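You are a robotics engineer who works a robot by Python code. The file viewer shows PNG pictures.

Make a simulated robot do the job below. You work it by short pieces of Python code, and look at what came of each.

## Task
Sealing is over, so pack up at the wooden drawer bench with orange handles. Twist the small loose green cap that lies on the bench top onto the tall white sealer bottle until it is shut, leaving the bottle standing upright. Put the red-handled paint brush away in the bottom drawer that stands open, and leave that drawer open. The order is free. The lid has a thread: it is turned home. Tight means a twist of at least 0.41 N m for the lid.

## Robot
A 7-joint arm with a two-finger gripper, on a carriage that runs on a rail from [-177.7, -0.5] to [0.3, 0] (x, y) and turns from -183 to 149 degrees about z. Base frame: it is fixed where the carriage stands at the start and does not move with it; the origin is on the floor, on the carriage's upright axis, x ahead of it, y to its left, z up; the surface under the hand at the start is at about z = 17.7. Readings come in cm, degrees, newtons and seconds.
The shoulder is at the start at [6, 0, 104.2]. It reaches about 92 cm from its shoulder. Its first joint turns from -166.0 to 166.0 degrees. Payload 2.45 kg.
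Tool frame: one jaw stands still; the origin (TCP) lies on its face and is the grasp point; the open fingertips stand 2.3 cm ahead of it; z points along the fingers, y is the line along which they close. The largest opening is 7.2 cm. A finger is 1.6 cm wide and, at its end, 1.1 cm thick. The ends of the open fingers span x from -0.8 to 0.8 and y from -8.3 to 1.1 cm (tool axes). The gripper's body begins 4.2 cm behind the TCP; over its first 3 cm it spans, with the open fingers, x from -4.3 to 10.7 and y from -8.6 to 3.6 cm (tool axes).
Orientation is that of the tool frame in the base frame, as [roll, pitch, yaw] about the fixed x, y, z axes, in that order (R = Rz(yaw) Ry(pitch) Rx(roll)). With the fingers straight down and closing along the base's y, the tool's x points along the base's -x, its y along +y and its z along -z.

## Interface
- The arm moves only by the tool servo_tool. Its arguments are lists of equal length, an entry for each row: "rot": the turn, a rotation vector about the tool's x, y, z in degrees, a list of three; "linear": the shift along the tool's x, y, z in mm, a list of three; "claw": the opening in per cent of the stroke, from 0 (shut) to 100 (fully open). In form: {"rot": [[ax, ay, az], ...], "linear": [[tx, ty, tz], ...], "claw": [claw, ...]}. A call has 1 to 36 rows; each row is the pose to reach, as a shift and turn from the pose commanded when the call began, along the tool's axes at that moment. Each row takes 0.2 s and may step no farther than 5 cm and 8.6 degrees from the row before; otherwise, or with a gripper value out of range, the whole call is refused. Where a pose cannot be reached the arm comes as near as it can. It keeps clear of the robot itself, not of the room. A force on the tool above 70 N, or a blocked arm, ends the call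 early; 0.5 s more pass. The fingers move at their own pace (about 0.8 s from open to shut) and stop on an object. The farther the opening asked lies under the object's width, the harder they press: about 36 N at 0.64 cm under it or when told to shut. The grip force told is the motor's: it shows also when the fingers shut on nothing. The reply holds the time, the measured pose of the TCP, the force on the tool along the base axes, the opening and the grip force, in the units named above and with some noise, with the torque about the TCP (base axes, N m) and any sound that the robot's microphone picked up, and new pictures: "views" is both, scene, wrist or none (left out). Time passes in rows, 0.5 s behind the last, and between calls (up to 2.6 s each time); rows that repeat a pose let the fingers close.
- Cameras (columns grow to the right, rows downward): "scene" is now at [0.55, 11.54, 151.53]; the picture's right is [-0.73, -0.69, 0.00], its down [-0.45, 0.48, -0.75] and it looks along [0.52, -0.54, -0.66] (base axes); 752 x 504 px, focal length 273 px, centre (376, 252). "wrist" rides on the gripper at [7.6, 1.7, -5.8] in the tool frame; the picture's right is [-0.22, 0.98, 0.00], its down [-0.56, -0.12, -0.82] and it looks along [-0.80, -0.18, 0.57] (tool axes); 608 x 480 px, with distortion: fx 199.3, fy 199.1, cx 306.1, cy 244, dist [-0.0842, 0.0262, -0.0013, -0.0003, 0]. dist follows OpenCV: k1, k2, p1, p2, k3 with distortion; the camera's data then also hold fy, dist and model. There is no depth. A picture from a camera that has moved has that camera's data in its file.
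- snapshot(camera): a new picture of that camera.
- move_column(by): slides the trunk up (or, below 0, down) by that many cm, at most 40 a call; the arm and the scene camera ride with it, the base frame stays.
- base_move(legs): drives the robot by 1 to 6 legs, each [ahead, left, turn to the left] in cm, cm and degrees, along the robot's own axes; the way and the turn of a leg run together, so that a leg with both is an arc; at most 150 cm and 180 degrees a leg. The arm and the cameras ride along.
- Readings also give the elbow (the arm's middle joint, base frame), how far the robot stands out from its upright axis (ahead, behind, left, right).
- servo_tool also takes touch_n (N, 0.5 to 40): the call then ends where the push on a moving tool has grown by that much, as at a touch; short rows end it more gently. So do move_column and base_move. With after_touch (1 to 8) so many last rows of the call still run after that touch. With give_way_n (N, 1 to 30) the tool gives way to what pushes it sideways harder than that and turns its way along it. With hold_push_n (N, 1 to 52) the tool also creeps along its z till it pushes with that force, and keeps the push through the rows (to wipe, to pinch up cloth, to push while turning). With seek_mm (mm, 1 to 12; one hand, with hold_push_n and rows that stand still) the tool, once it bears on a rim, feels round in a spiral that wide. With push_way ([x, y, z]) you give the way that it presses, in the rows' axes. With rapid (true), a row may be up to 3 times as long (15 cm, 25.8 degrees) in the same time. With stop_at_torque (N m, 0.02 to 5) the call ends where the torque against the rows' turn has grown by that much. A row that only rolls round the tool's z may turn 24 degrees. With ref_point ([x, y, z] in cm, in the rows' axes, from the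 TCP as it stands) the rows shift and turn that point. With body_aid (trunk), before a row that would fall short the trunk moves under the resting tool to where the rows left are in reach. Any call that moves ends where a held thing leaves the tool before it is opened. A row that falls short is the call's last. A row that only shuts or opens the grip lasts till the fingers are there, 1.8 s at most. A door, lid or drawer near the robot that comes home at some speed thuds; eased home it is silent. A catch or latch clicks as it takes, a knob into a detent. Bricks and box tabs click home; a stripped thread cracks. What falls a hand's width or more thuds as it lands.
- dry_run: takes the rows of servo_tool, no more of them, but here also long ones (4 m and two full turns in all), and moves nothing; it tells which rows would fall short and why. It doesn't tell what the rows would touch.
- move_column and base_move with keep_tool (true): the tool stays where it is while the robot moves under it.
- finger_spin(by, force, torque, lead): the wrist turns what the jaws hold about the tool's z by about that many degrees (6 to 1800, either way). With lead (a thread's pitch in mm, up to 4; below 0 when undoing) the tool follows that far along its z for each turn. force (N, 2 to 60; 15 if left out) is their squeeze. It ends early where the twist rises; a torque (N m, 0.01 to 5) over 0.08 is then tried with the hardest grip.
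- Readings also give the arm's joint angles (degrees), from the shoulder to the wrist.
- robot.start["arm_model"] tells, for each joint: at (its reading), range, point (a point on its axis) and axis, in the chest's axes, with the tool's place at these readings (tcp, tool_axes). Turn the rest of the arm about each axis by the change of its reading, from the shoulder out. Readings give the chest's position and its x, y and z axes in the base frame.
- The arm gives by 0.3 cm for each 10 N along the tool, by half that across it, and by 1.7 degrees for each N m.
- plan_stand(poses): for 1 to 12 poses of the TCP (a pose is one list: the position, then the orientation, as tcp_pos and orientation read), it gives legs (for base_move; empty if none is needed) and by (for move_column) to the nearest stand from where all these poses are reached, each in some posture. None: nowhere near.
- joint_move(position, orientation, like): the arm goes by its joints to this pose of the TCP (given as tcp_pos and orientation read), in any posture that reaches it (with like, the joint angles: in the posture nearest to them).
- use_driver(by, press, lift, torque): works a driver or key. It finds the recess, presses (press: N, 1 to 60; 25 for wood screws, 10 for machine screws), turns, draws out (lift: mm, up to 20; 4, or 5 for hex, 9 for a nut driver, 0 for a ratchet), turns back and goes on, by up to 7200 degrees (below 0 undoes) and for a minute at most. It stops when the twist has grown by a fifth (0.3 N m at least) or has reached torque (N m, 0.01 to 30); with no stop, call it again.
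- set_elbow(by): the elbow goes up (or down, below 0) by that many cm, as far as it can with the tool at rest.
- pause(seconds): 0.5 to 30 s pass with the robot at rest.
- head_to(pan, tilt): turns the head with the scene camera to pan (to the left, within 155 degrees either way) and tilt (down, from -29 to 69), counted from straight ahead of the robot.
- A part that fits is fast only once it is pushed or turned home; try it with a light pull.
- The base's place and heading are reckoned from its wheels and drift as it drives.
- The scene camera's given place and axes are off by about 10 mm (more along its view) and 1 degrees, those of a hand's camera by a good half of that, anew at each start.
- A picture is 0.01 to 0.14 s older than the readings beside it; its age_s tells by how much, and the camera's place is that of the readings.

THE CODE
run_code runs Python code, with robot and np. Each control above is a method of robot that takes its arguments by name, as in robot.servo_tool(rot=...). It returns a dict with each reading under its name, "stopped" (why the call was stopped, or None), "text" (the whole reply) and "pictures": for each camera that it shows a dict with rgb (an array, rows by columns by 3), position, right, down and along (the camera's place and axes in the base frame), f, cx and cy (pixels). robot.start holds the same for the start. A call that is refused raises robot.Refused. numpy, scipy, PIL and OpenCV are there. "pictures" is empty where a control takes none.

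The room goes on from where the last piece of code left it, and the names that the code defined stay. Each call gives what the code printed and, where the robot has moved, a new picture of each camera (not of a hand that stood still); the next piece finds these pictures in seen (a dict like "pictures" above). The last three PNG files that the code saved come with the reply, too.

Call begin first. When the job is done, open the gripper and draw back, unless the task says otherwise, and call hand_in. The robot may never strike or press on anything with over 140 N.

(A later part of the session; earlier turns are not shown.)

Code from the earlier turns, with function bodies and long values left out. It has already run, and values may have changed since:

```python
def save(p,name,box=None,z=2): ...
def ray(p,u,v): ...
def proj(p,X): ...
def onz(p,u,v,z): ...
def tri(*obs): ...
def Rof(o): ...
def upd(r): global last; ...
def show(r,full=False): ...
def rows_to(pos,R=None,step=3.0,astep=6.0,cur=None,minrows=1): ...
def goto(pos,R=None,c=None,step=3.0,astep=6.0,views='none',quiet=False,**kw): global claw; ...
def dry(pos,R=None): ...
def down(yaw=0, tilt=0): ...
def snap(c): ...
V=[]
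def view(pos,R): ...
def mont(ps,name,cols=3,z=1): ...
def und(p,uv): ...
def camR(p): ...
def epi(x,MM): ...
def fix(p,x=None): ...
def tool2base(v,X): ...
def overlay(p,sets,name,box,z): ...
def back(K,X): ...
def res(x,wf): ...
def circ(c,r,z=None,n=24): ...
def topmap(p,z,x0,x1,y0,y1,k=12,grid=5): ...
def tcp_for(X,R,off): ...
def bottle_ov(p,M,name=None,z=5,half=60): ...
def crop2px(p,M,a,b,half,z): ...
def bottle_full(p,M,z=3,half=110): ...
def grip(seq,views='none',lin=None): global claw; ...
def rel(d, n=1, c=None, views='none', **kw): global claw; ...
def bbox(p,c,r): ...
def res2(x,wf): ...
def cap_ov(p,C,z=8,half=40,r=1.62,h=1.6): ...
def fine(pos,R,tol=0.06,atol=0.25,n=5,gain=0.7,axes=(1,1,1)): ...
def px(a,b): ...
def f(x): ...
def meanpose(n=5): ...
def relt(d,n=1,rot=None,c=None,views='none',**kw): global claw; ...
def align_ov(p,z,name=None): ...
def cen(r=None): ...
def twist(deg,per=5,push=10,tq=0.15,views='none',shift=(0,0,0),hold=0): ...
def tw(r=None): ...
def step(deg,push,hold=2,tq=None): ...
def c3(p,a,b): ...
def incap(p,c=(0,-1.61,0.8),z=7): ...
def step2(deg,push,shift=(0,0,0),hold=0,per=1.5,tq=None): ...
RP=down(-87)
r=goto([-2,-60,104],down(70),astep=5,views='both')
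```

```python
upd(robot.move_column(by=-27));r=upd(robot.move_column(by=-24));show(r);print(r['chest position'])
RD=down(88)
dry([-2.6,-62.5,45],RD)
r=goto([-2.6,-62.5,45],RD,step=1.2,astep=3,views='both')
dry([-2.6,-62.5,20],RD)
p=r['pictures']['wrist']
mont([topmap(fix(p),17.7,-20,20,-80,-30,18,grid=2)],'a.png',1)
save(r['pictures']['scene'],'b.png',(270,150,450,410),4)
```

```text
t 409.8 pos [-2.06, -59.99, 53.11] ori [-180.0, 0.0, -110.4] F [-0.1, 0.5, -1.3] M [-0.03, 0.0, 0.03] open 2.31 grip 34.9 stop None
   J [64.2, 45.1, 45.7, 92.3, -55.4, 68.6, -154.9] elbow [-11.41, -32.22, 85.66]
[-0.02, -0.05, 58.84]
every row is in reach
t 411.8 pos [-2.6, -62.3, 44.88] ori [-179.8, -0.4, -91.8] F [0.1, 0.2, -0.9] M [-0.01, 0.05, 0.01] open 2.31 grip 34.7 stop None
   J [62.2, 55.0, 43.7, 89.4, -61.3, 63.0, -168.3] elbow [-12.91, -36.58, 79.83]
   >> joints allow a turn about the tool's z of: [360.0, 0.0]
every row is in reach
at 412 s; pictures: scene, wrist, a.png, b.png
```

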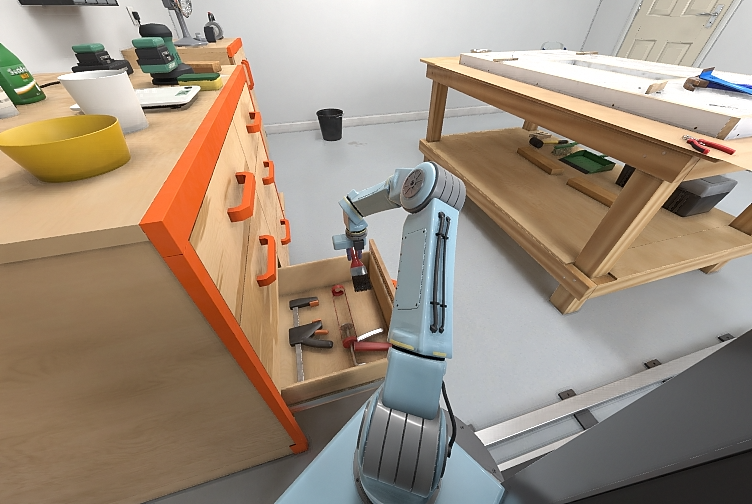

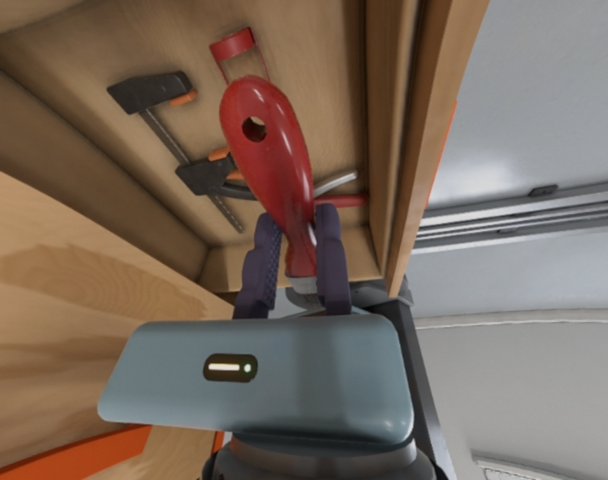

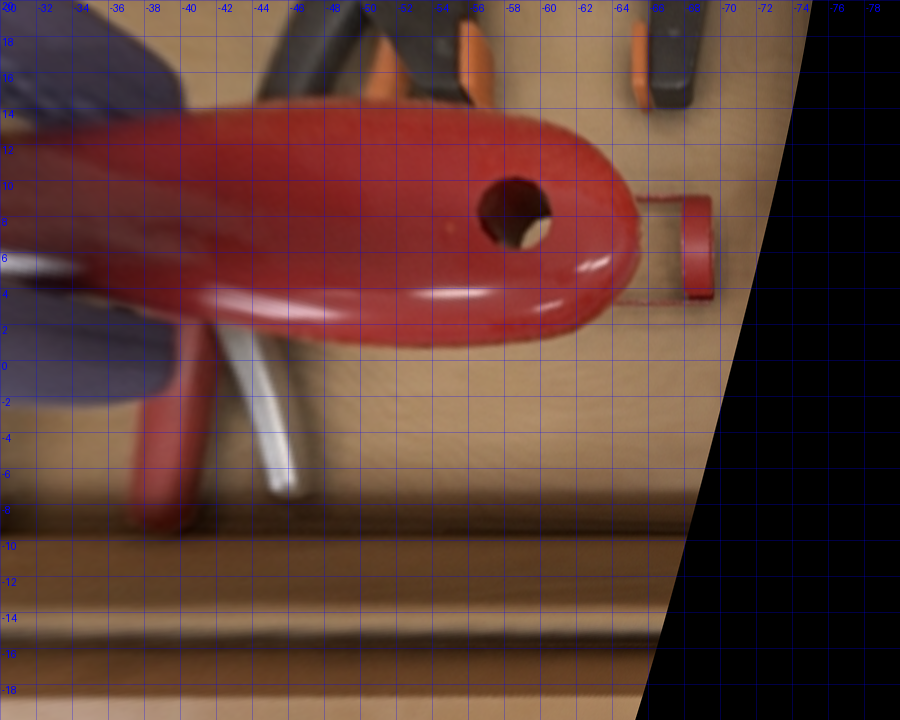

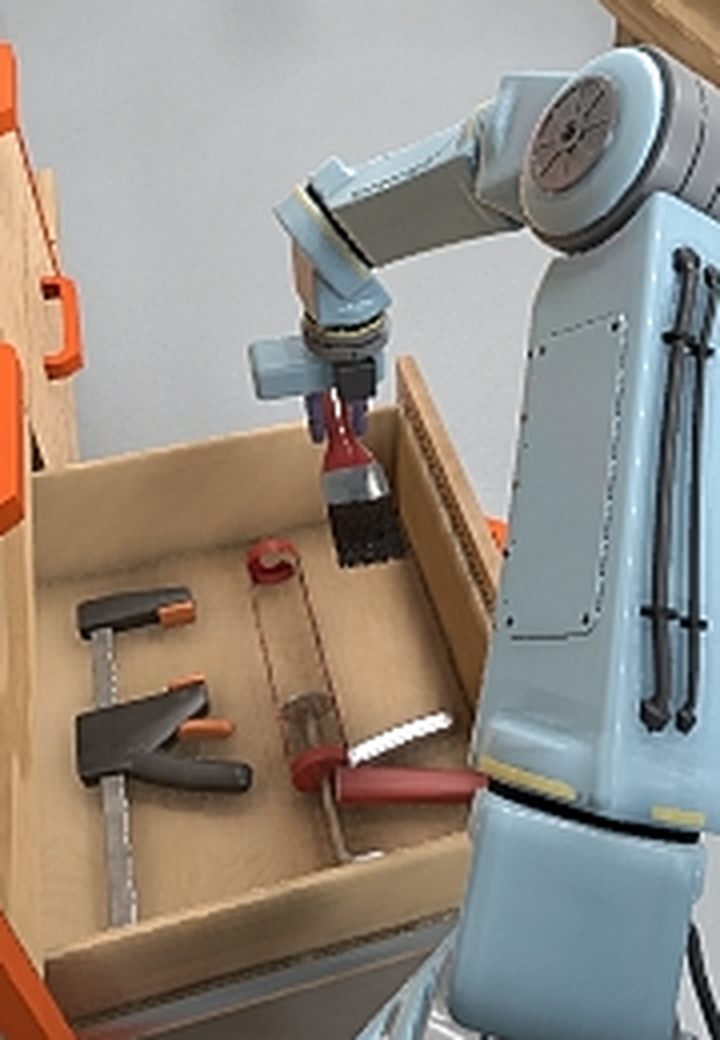

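```python
r=goto([-2.7,-62.4,34],RD,step=0.5,touch_n=3)
if not r['stopped']: r=goto([-2.7,-62.4,24.5],RD,step=0.5,touch_n=3,views='both')
save(snap('scene'),'b.png',(290,180,440,390),5)
```

```text
t 416.6 pos [-2.68, -62.42, 34.18] ori [180.0, 0.2, -91.8] F [0.0, 0.3, -1.0] M [-0.03, -0.02, -0.02] open 2.31 grip 34.7 stop None
   J [59.2, 64.8, 38.4, 88.4, -65.8, 53.5, -160.8] elbow [-13.06, -39.96, 73.21]
   >> joints allow a turn about the tool's z of: [360.0, -10.0]
t 421.1 pos [-2.65, -62.37, 24.33] ori [180.0, 0.1, -92.4] F [-0.2, -0.6, -1.6] M [0.0, 0.03, 0.0] open 2.31 grip 34.6 stop None
   J [56.7, 75.3, 34.3, 83.4, -69.9, 46.7, -155.6] elbow [-12.74, -41.83, 66.08]
   >> joints allow a turn about the tool's z of: [360.0, -20.0]
at 421 s; pictures: scene, wrist, b.png
```

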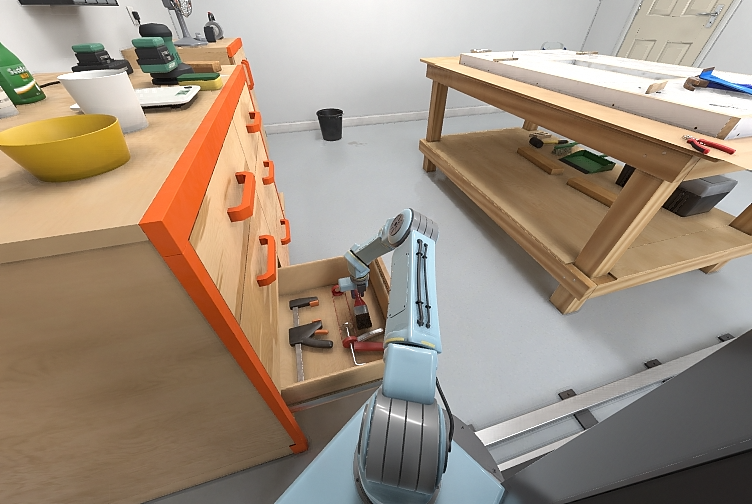

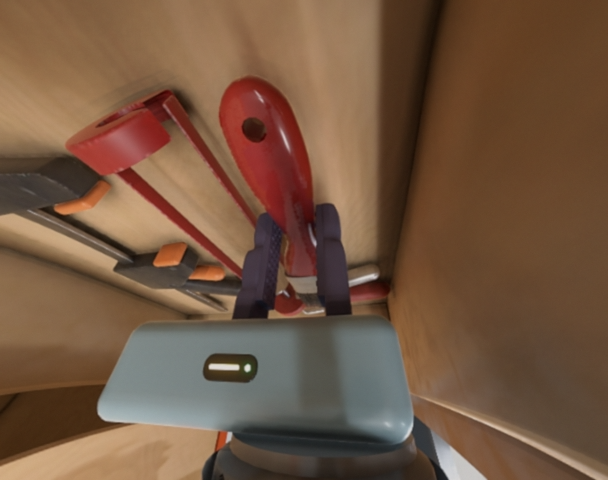

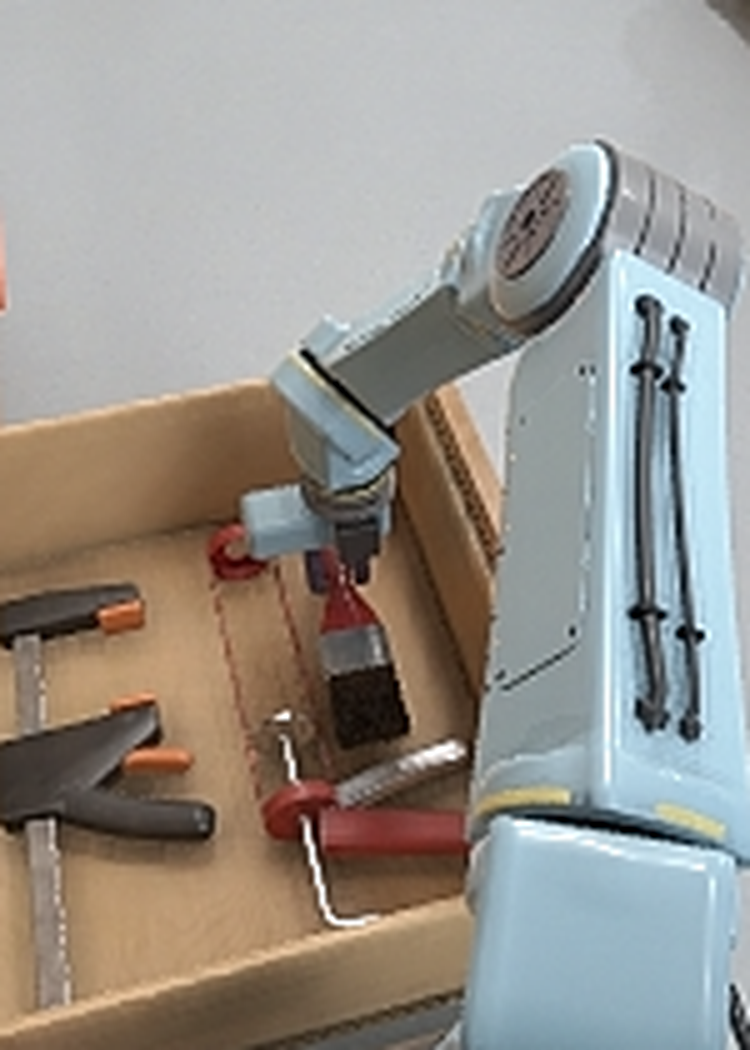

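```python
r=rel([-0.3,0,-3.3],11,touch_n=2.5)
if not r['stopped']: r=rel([0,0,-1.6],16,touch_n=2.5,views='both')
save(snap('scene'),'b.png',(290,180,440,390),5)
```

```text
t 423.6 pos [-2.87, -62.39, 21.08] ori [-180.0, 0.5, -92.4] F [-0.6, -0.9, 0.6] M [0.1, 0.02, 0.0] open 2.31 grip 34.3 stop None
   J [56.0, 79.1, 32.9, 80.5, -70.2, 45.3, -155.7] elbow [-12.41, -42.58, 63.14]
   >> joints allow a turn about the tool's z of: [360.0, -20.0]
t 426.0 pos [-3.08, -62.41, 20.47] ori [180.0, 0.2, -92.4] F [-0.3, -0.3, 0.7] M [0.04, 0.02, 0.0] open 2.31 grip 34.4 stop stopped in row 9: the force on the tool changed by as much as was asked; the commanded pose now lies on the row's line, as far along as the tool got
   J [55.8, 79.7, 32.6, 79.9, -70.3, 44.8, -155.6] elbow [-12.3, -42.83, 62.9]
   >> joints allow a turn about the tool's z of: [360.0, -20.0]
   >> stopped in row 9: the force on the tool changed by as much as was asked; the commanded pose now lies on the row's line, as far along as the tool got
at 426 s; pictures: scene, wrist, b.png
```

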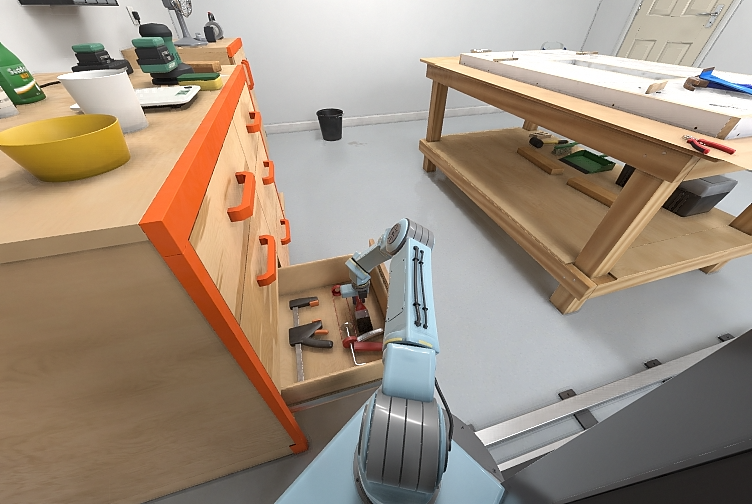

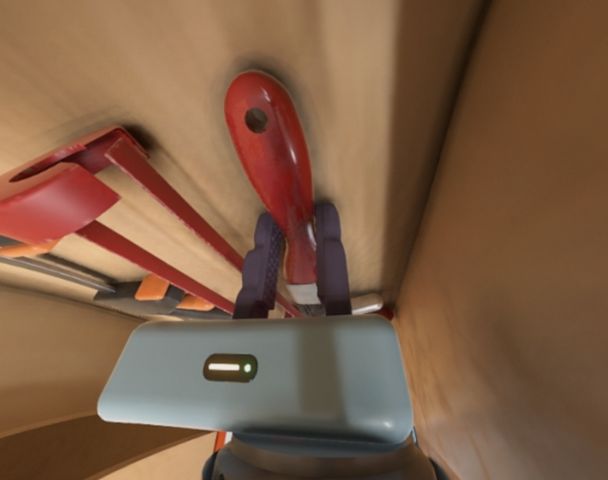

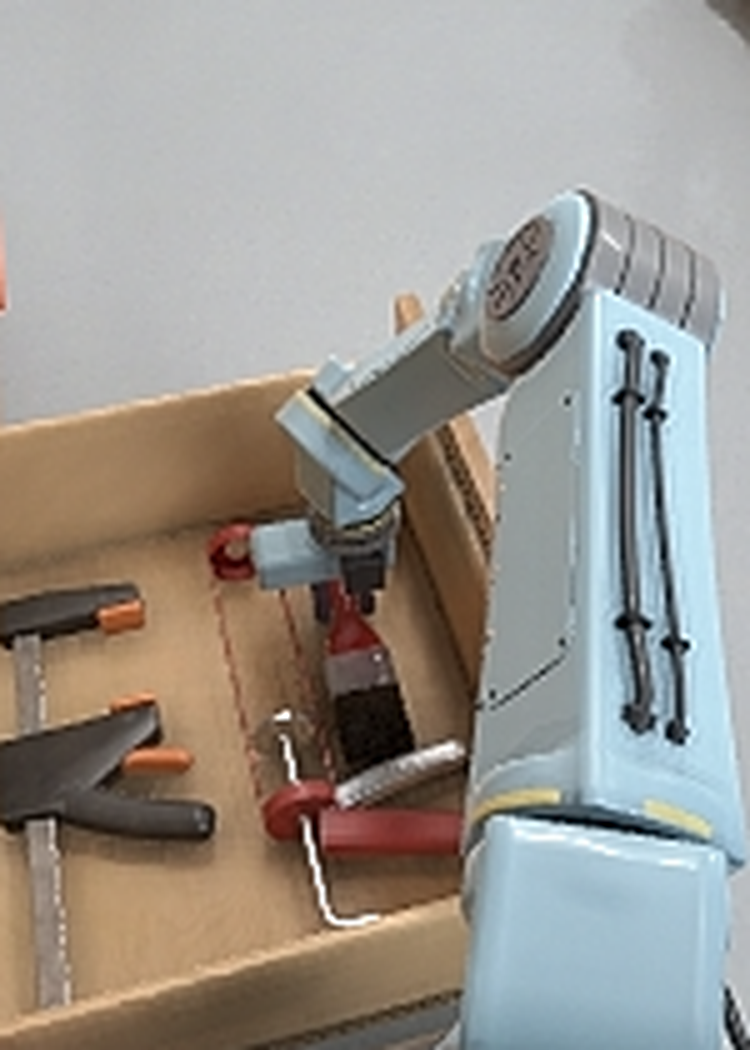

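```python
grip([22,28,33,38,44,46])
rel([-0.3,0,0.1],2)
r=rel([0.3,0,5],8,views='wrist')
a=r['pictures']['wrist']
r=goto([-2.5,-62,46],RD,step=1.5)
goto([0,-58,54],down(10,-15),astep=6,quiet=True,c=100)
pa=view([0,-58,52],down(0,-20))
save(pa,'a.png',(100,0,500,300),3)
mont([topmap(fix(pa),17.7,-20,35,-85,-20,12),topmap(fix(V[22]['p']),17.7,-20,35,-85,-20,12)],'b.png',2)
```

```text
t 428.5 pos [-3.08, -62.41, 20.48] ori [180.0, 0.2, -92.4] F [0.4, -0.7, -0.4] M [-0.01, 0.02, 0.01] open 3.34 grip 0.0 stop None
   J [55.8, 79.7, 32.6, 79.9, -70.3, 44.8, -155.6] elbow [-12.3, -42.83, 62.9]
   >> mean force: [-0.05, 0.05, -0.02]
   >> joints allow a turn about the tool's z of: [360.0, -20.0]
t 429.1 pos [-3.31, -62.41, 20.6] ori [180.0, 0.2, -92.4] F [0.8, -0.9, -0.8] M [0.0, -0.04, 0.02] open 3.34 grip 0.0 stop None
   J [56.1, 79.5, 32.6, 80.2, -70.3, 44.7, -155.8] elbow [-12.59, -42.34, 63.04]
   >> joints allow a turn about the tool's z of: [360.0, -10.0]
t 431.1 pos [-2.91, -62.44, 25.57] ori [180.0, 0.2, -92.4] F [0.3, 0.1, 0.0] M [0.01, -0.01, -0.01] open 3.34 grip 0.0 stop None
   J [56.9, 73.6, 34.1, 84.3, -68.4, 47.1, -156.8] elbow [-12.85, -41.85, 66.92]
   >> joints allow a turn about the tool's z of: [360.0, -10.0]
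t 434.3 pos [-2.52, -61.96, 46.05] ori [-180.0, 0.1, -91.7] F [0.2, 0.2, -0.2] M [0.01, -0.01, 0.0] open 3.34 grip 0.1 stop None
   J [61.9, 53.0, 43.0, 89.9, -59.4, 63.8, -169.7] elbow [-12.55, -36.04, 80.8]
   >> joints allow a turn about the tool's z of: [360.0, 0.0]
29 [0.02, -57.94, 52.05] [-179.9, -20.3, 180.0] [42.0, 38.2, 21.7, 98.4, -59.5, 65.7, -74.4]
at 439 s; pictures: scene, wrist, a.png, b.png
```

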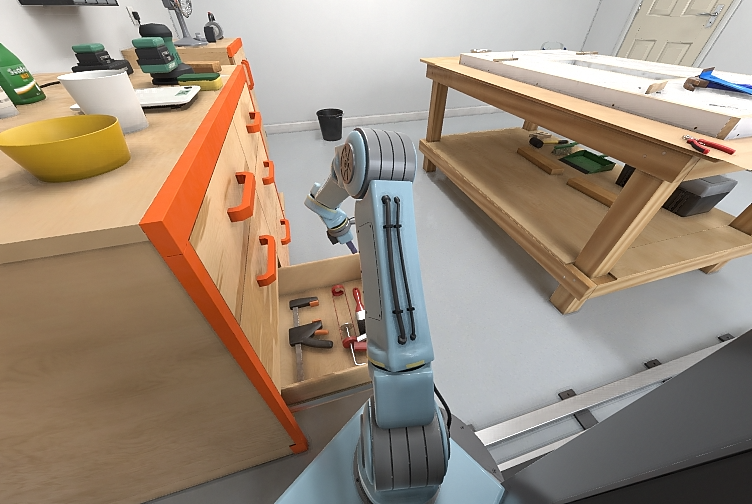

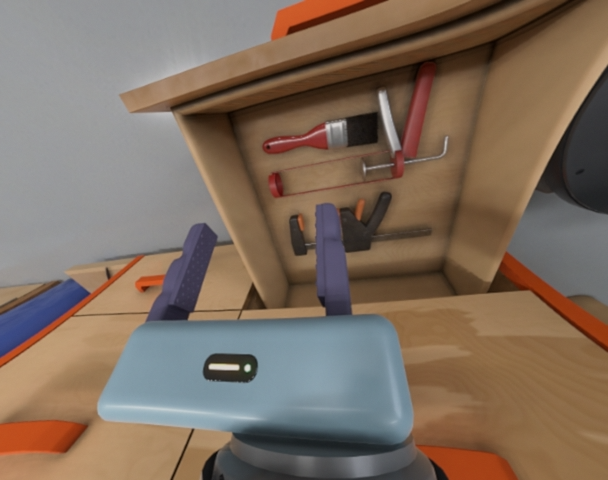

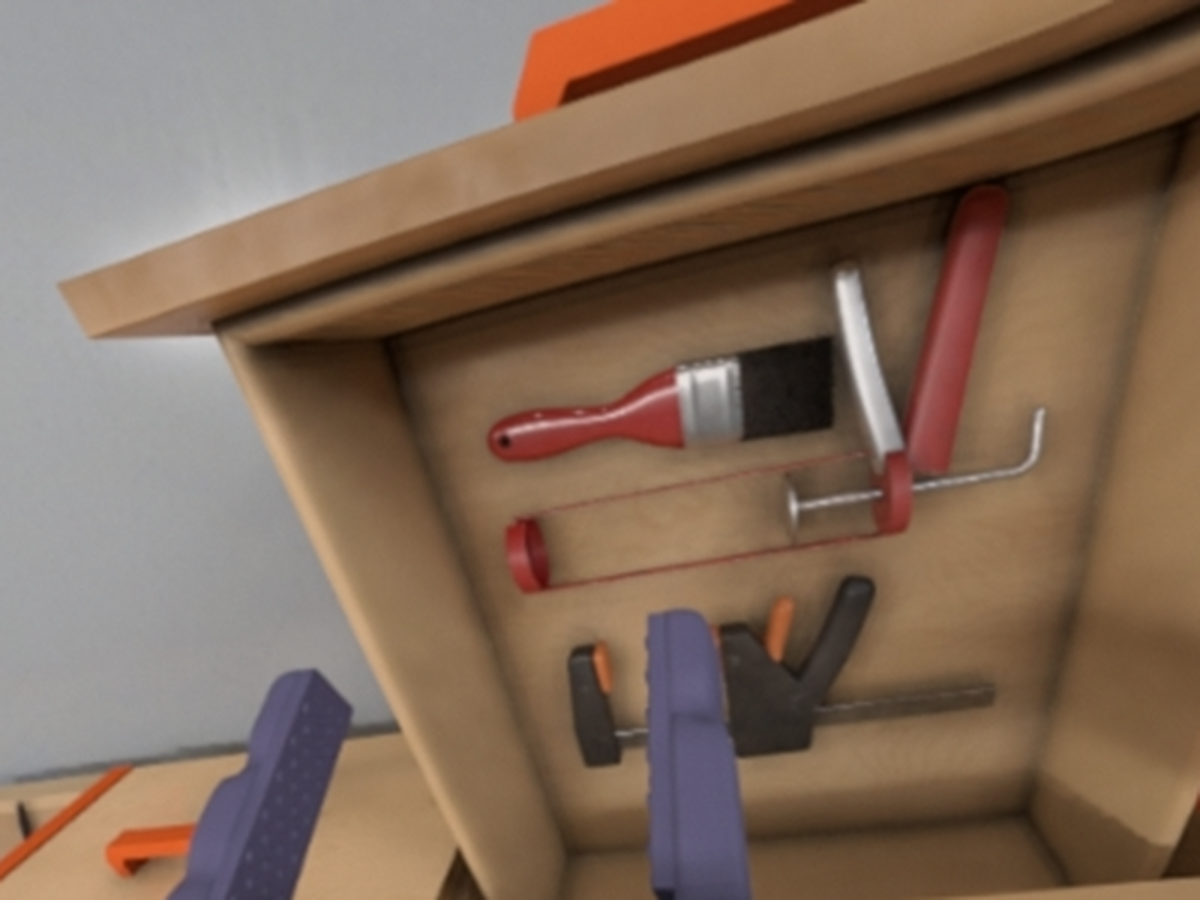

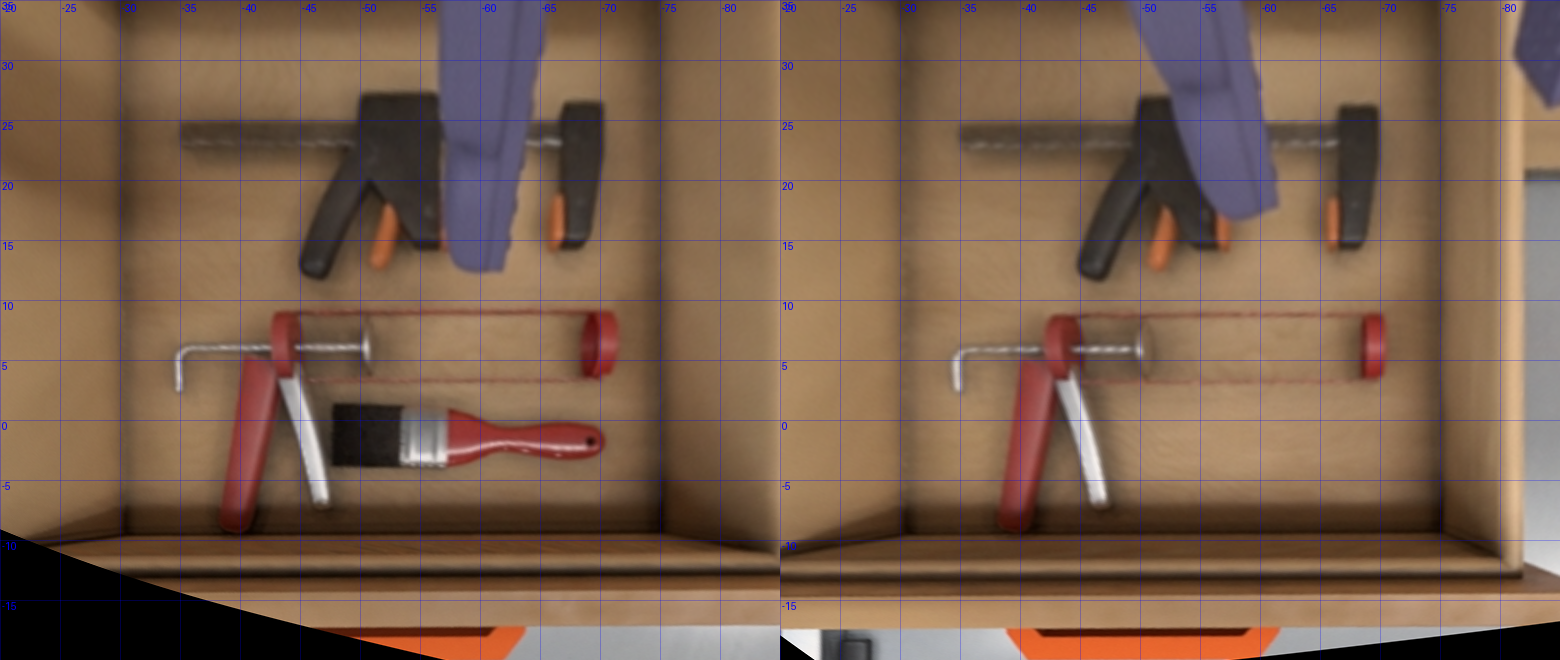

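```python
goto([-2,-54,66],down(0),quiet=True)
upd(robot.move_column(by=25));r=upd(robot.move_column(by=21))
r=goto([5,-45,125],down(0),views='wrist')
r=upd(robot.head_to(pan=22,tilt=38))
p=r['pictures']['scene'];print(r['text'])
u,w=proj(p,[80,-28.7,100])[0];u=int(u);w=int(w)
mont([overlay(p,[],None,(u-50,w-60,u+200,w+140),5)],'a.png',1)
```

```text
t 448.6 pos [4.91, -44.82, 125.19] ori [180.0, 0.2, -179.7] F [0.6, 0.2, 0.0] M [-0.02, -0.04, -0.01] open 7.25 grip 0.0 stop None
   J [62.7, 5.8, 38.2, 94.3, -33.0, 97.3, -113.3] elbow [1.32, -12.34, 144.47]
   >> joints allow a turn about the tool's z of: [280.0, -60.0]
time: 450.4
tcp_pos: [4.91, -44.83, 125.17]
orientation: [-180.0, -0.3, -179.6]
ft_force: [-0.6, -0.4, 0.8]
moment: [0.0, -0.05, 0.0]
opening: 7.25
grip_force: 0.0
joint angles: [62.5, 5.9, 38.3, 94.3, -33.6, 97.3, -113.0]
elbow: [1.11, -12.5, 144.59]
trunk travel left (down, up): [-53.1, 5.9]
robot x, y, heading: [0.19, 0.09, -59.5]
stands out: [49.0, 111.4, 25.1, 177.4]
chest position: [-0.09, 0.06, 104.49]
chest axes: [[0.5101, -0.8601, 0.0], [0.8601, 0.5101, 0.0], [0.0, 0.0, 1.0]]
head pan, tilt: [21.9, 37.9]
at 450 s; pictures: scene, wrist, a.png
```

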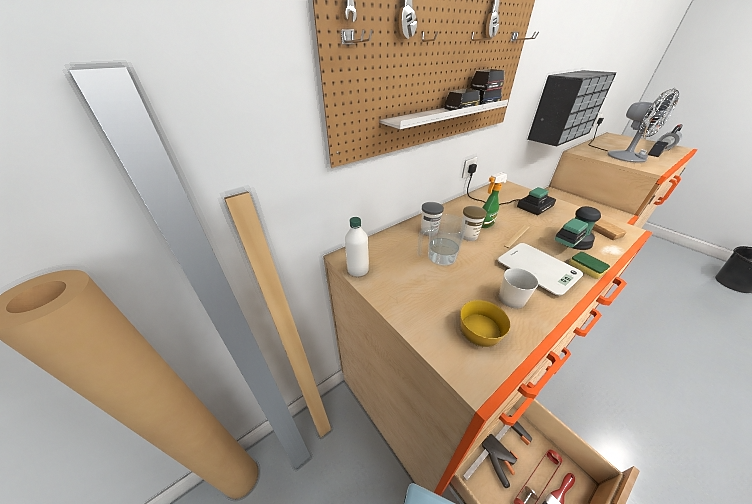

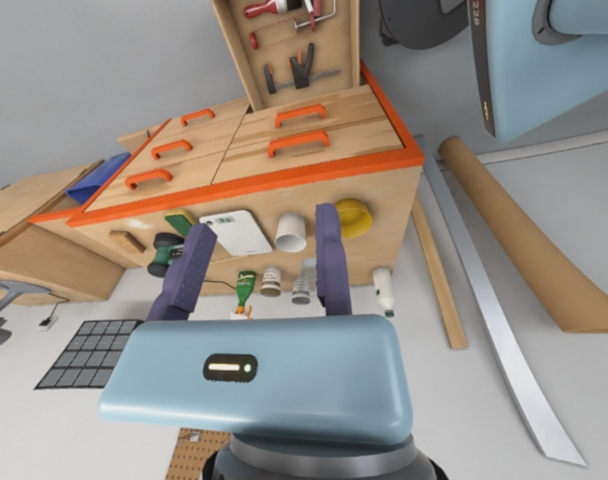

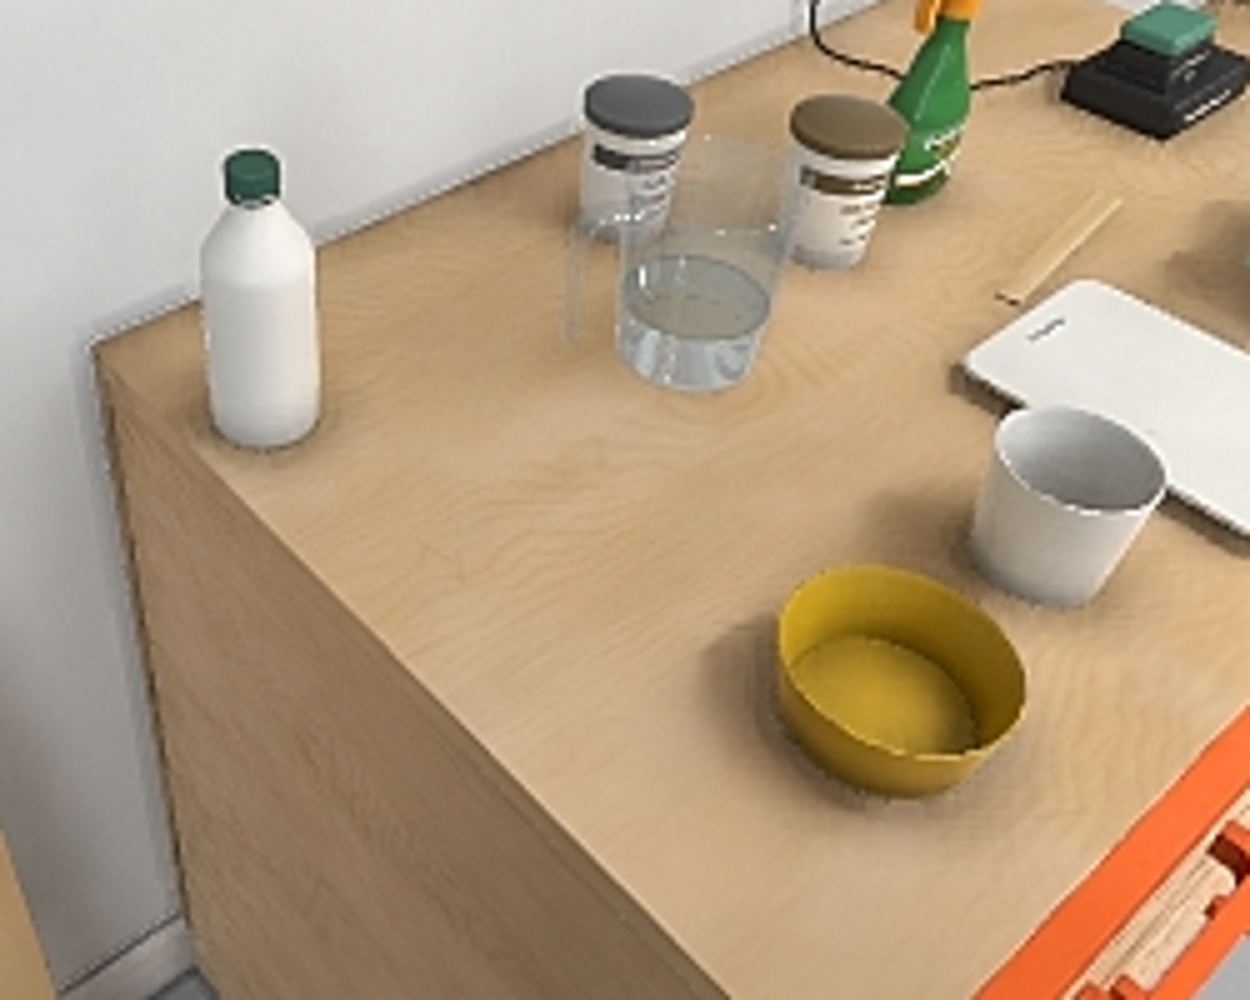

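Request:
hand_in()

```text
Handed in.
```

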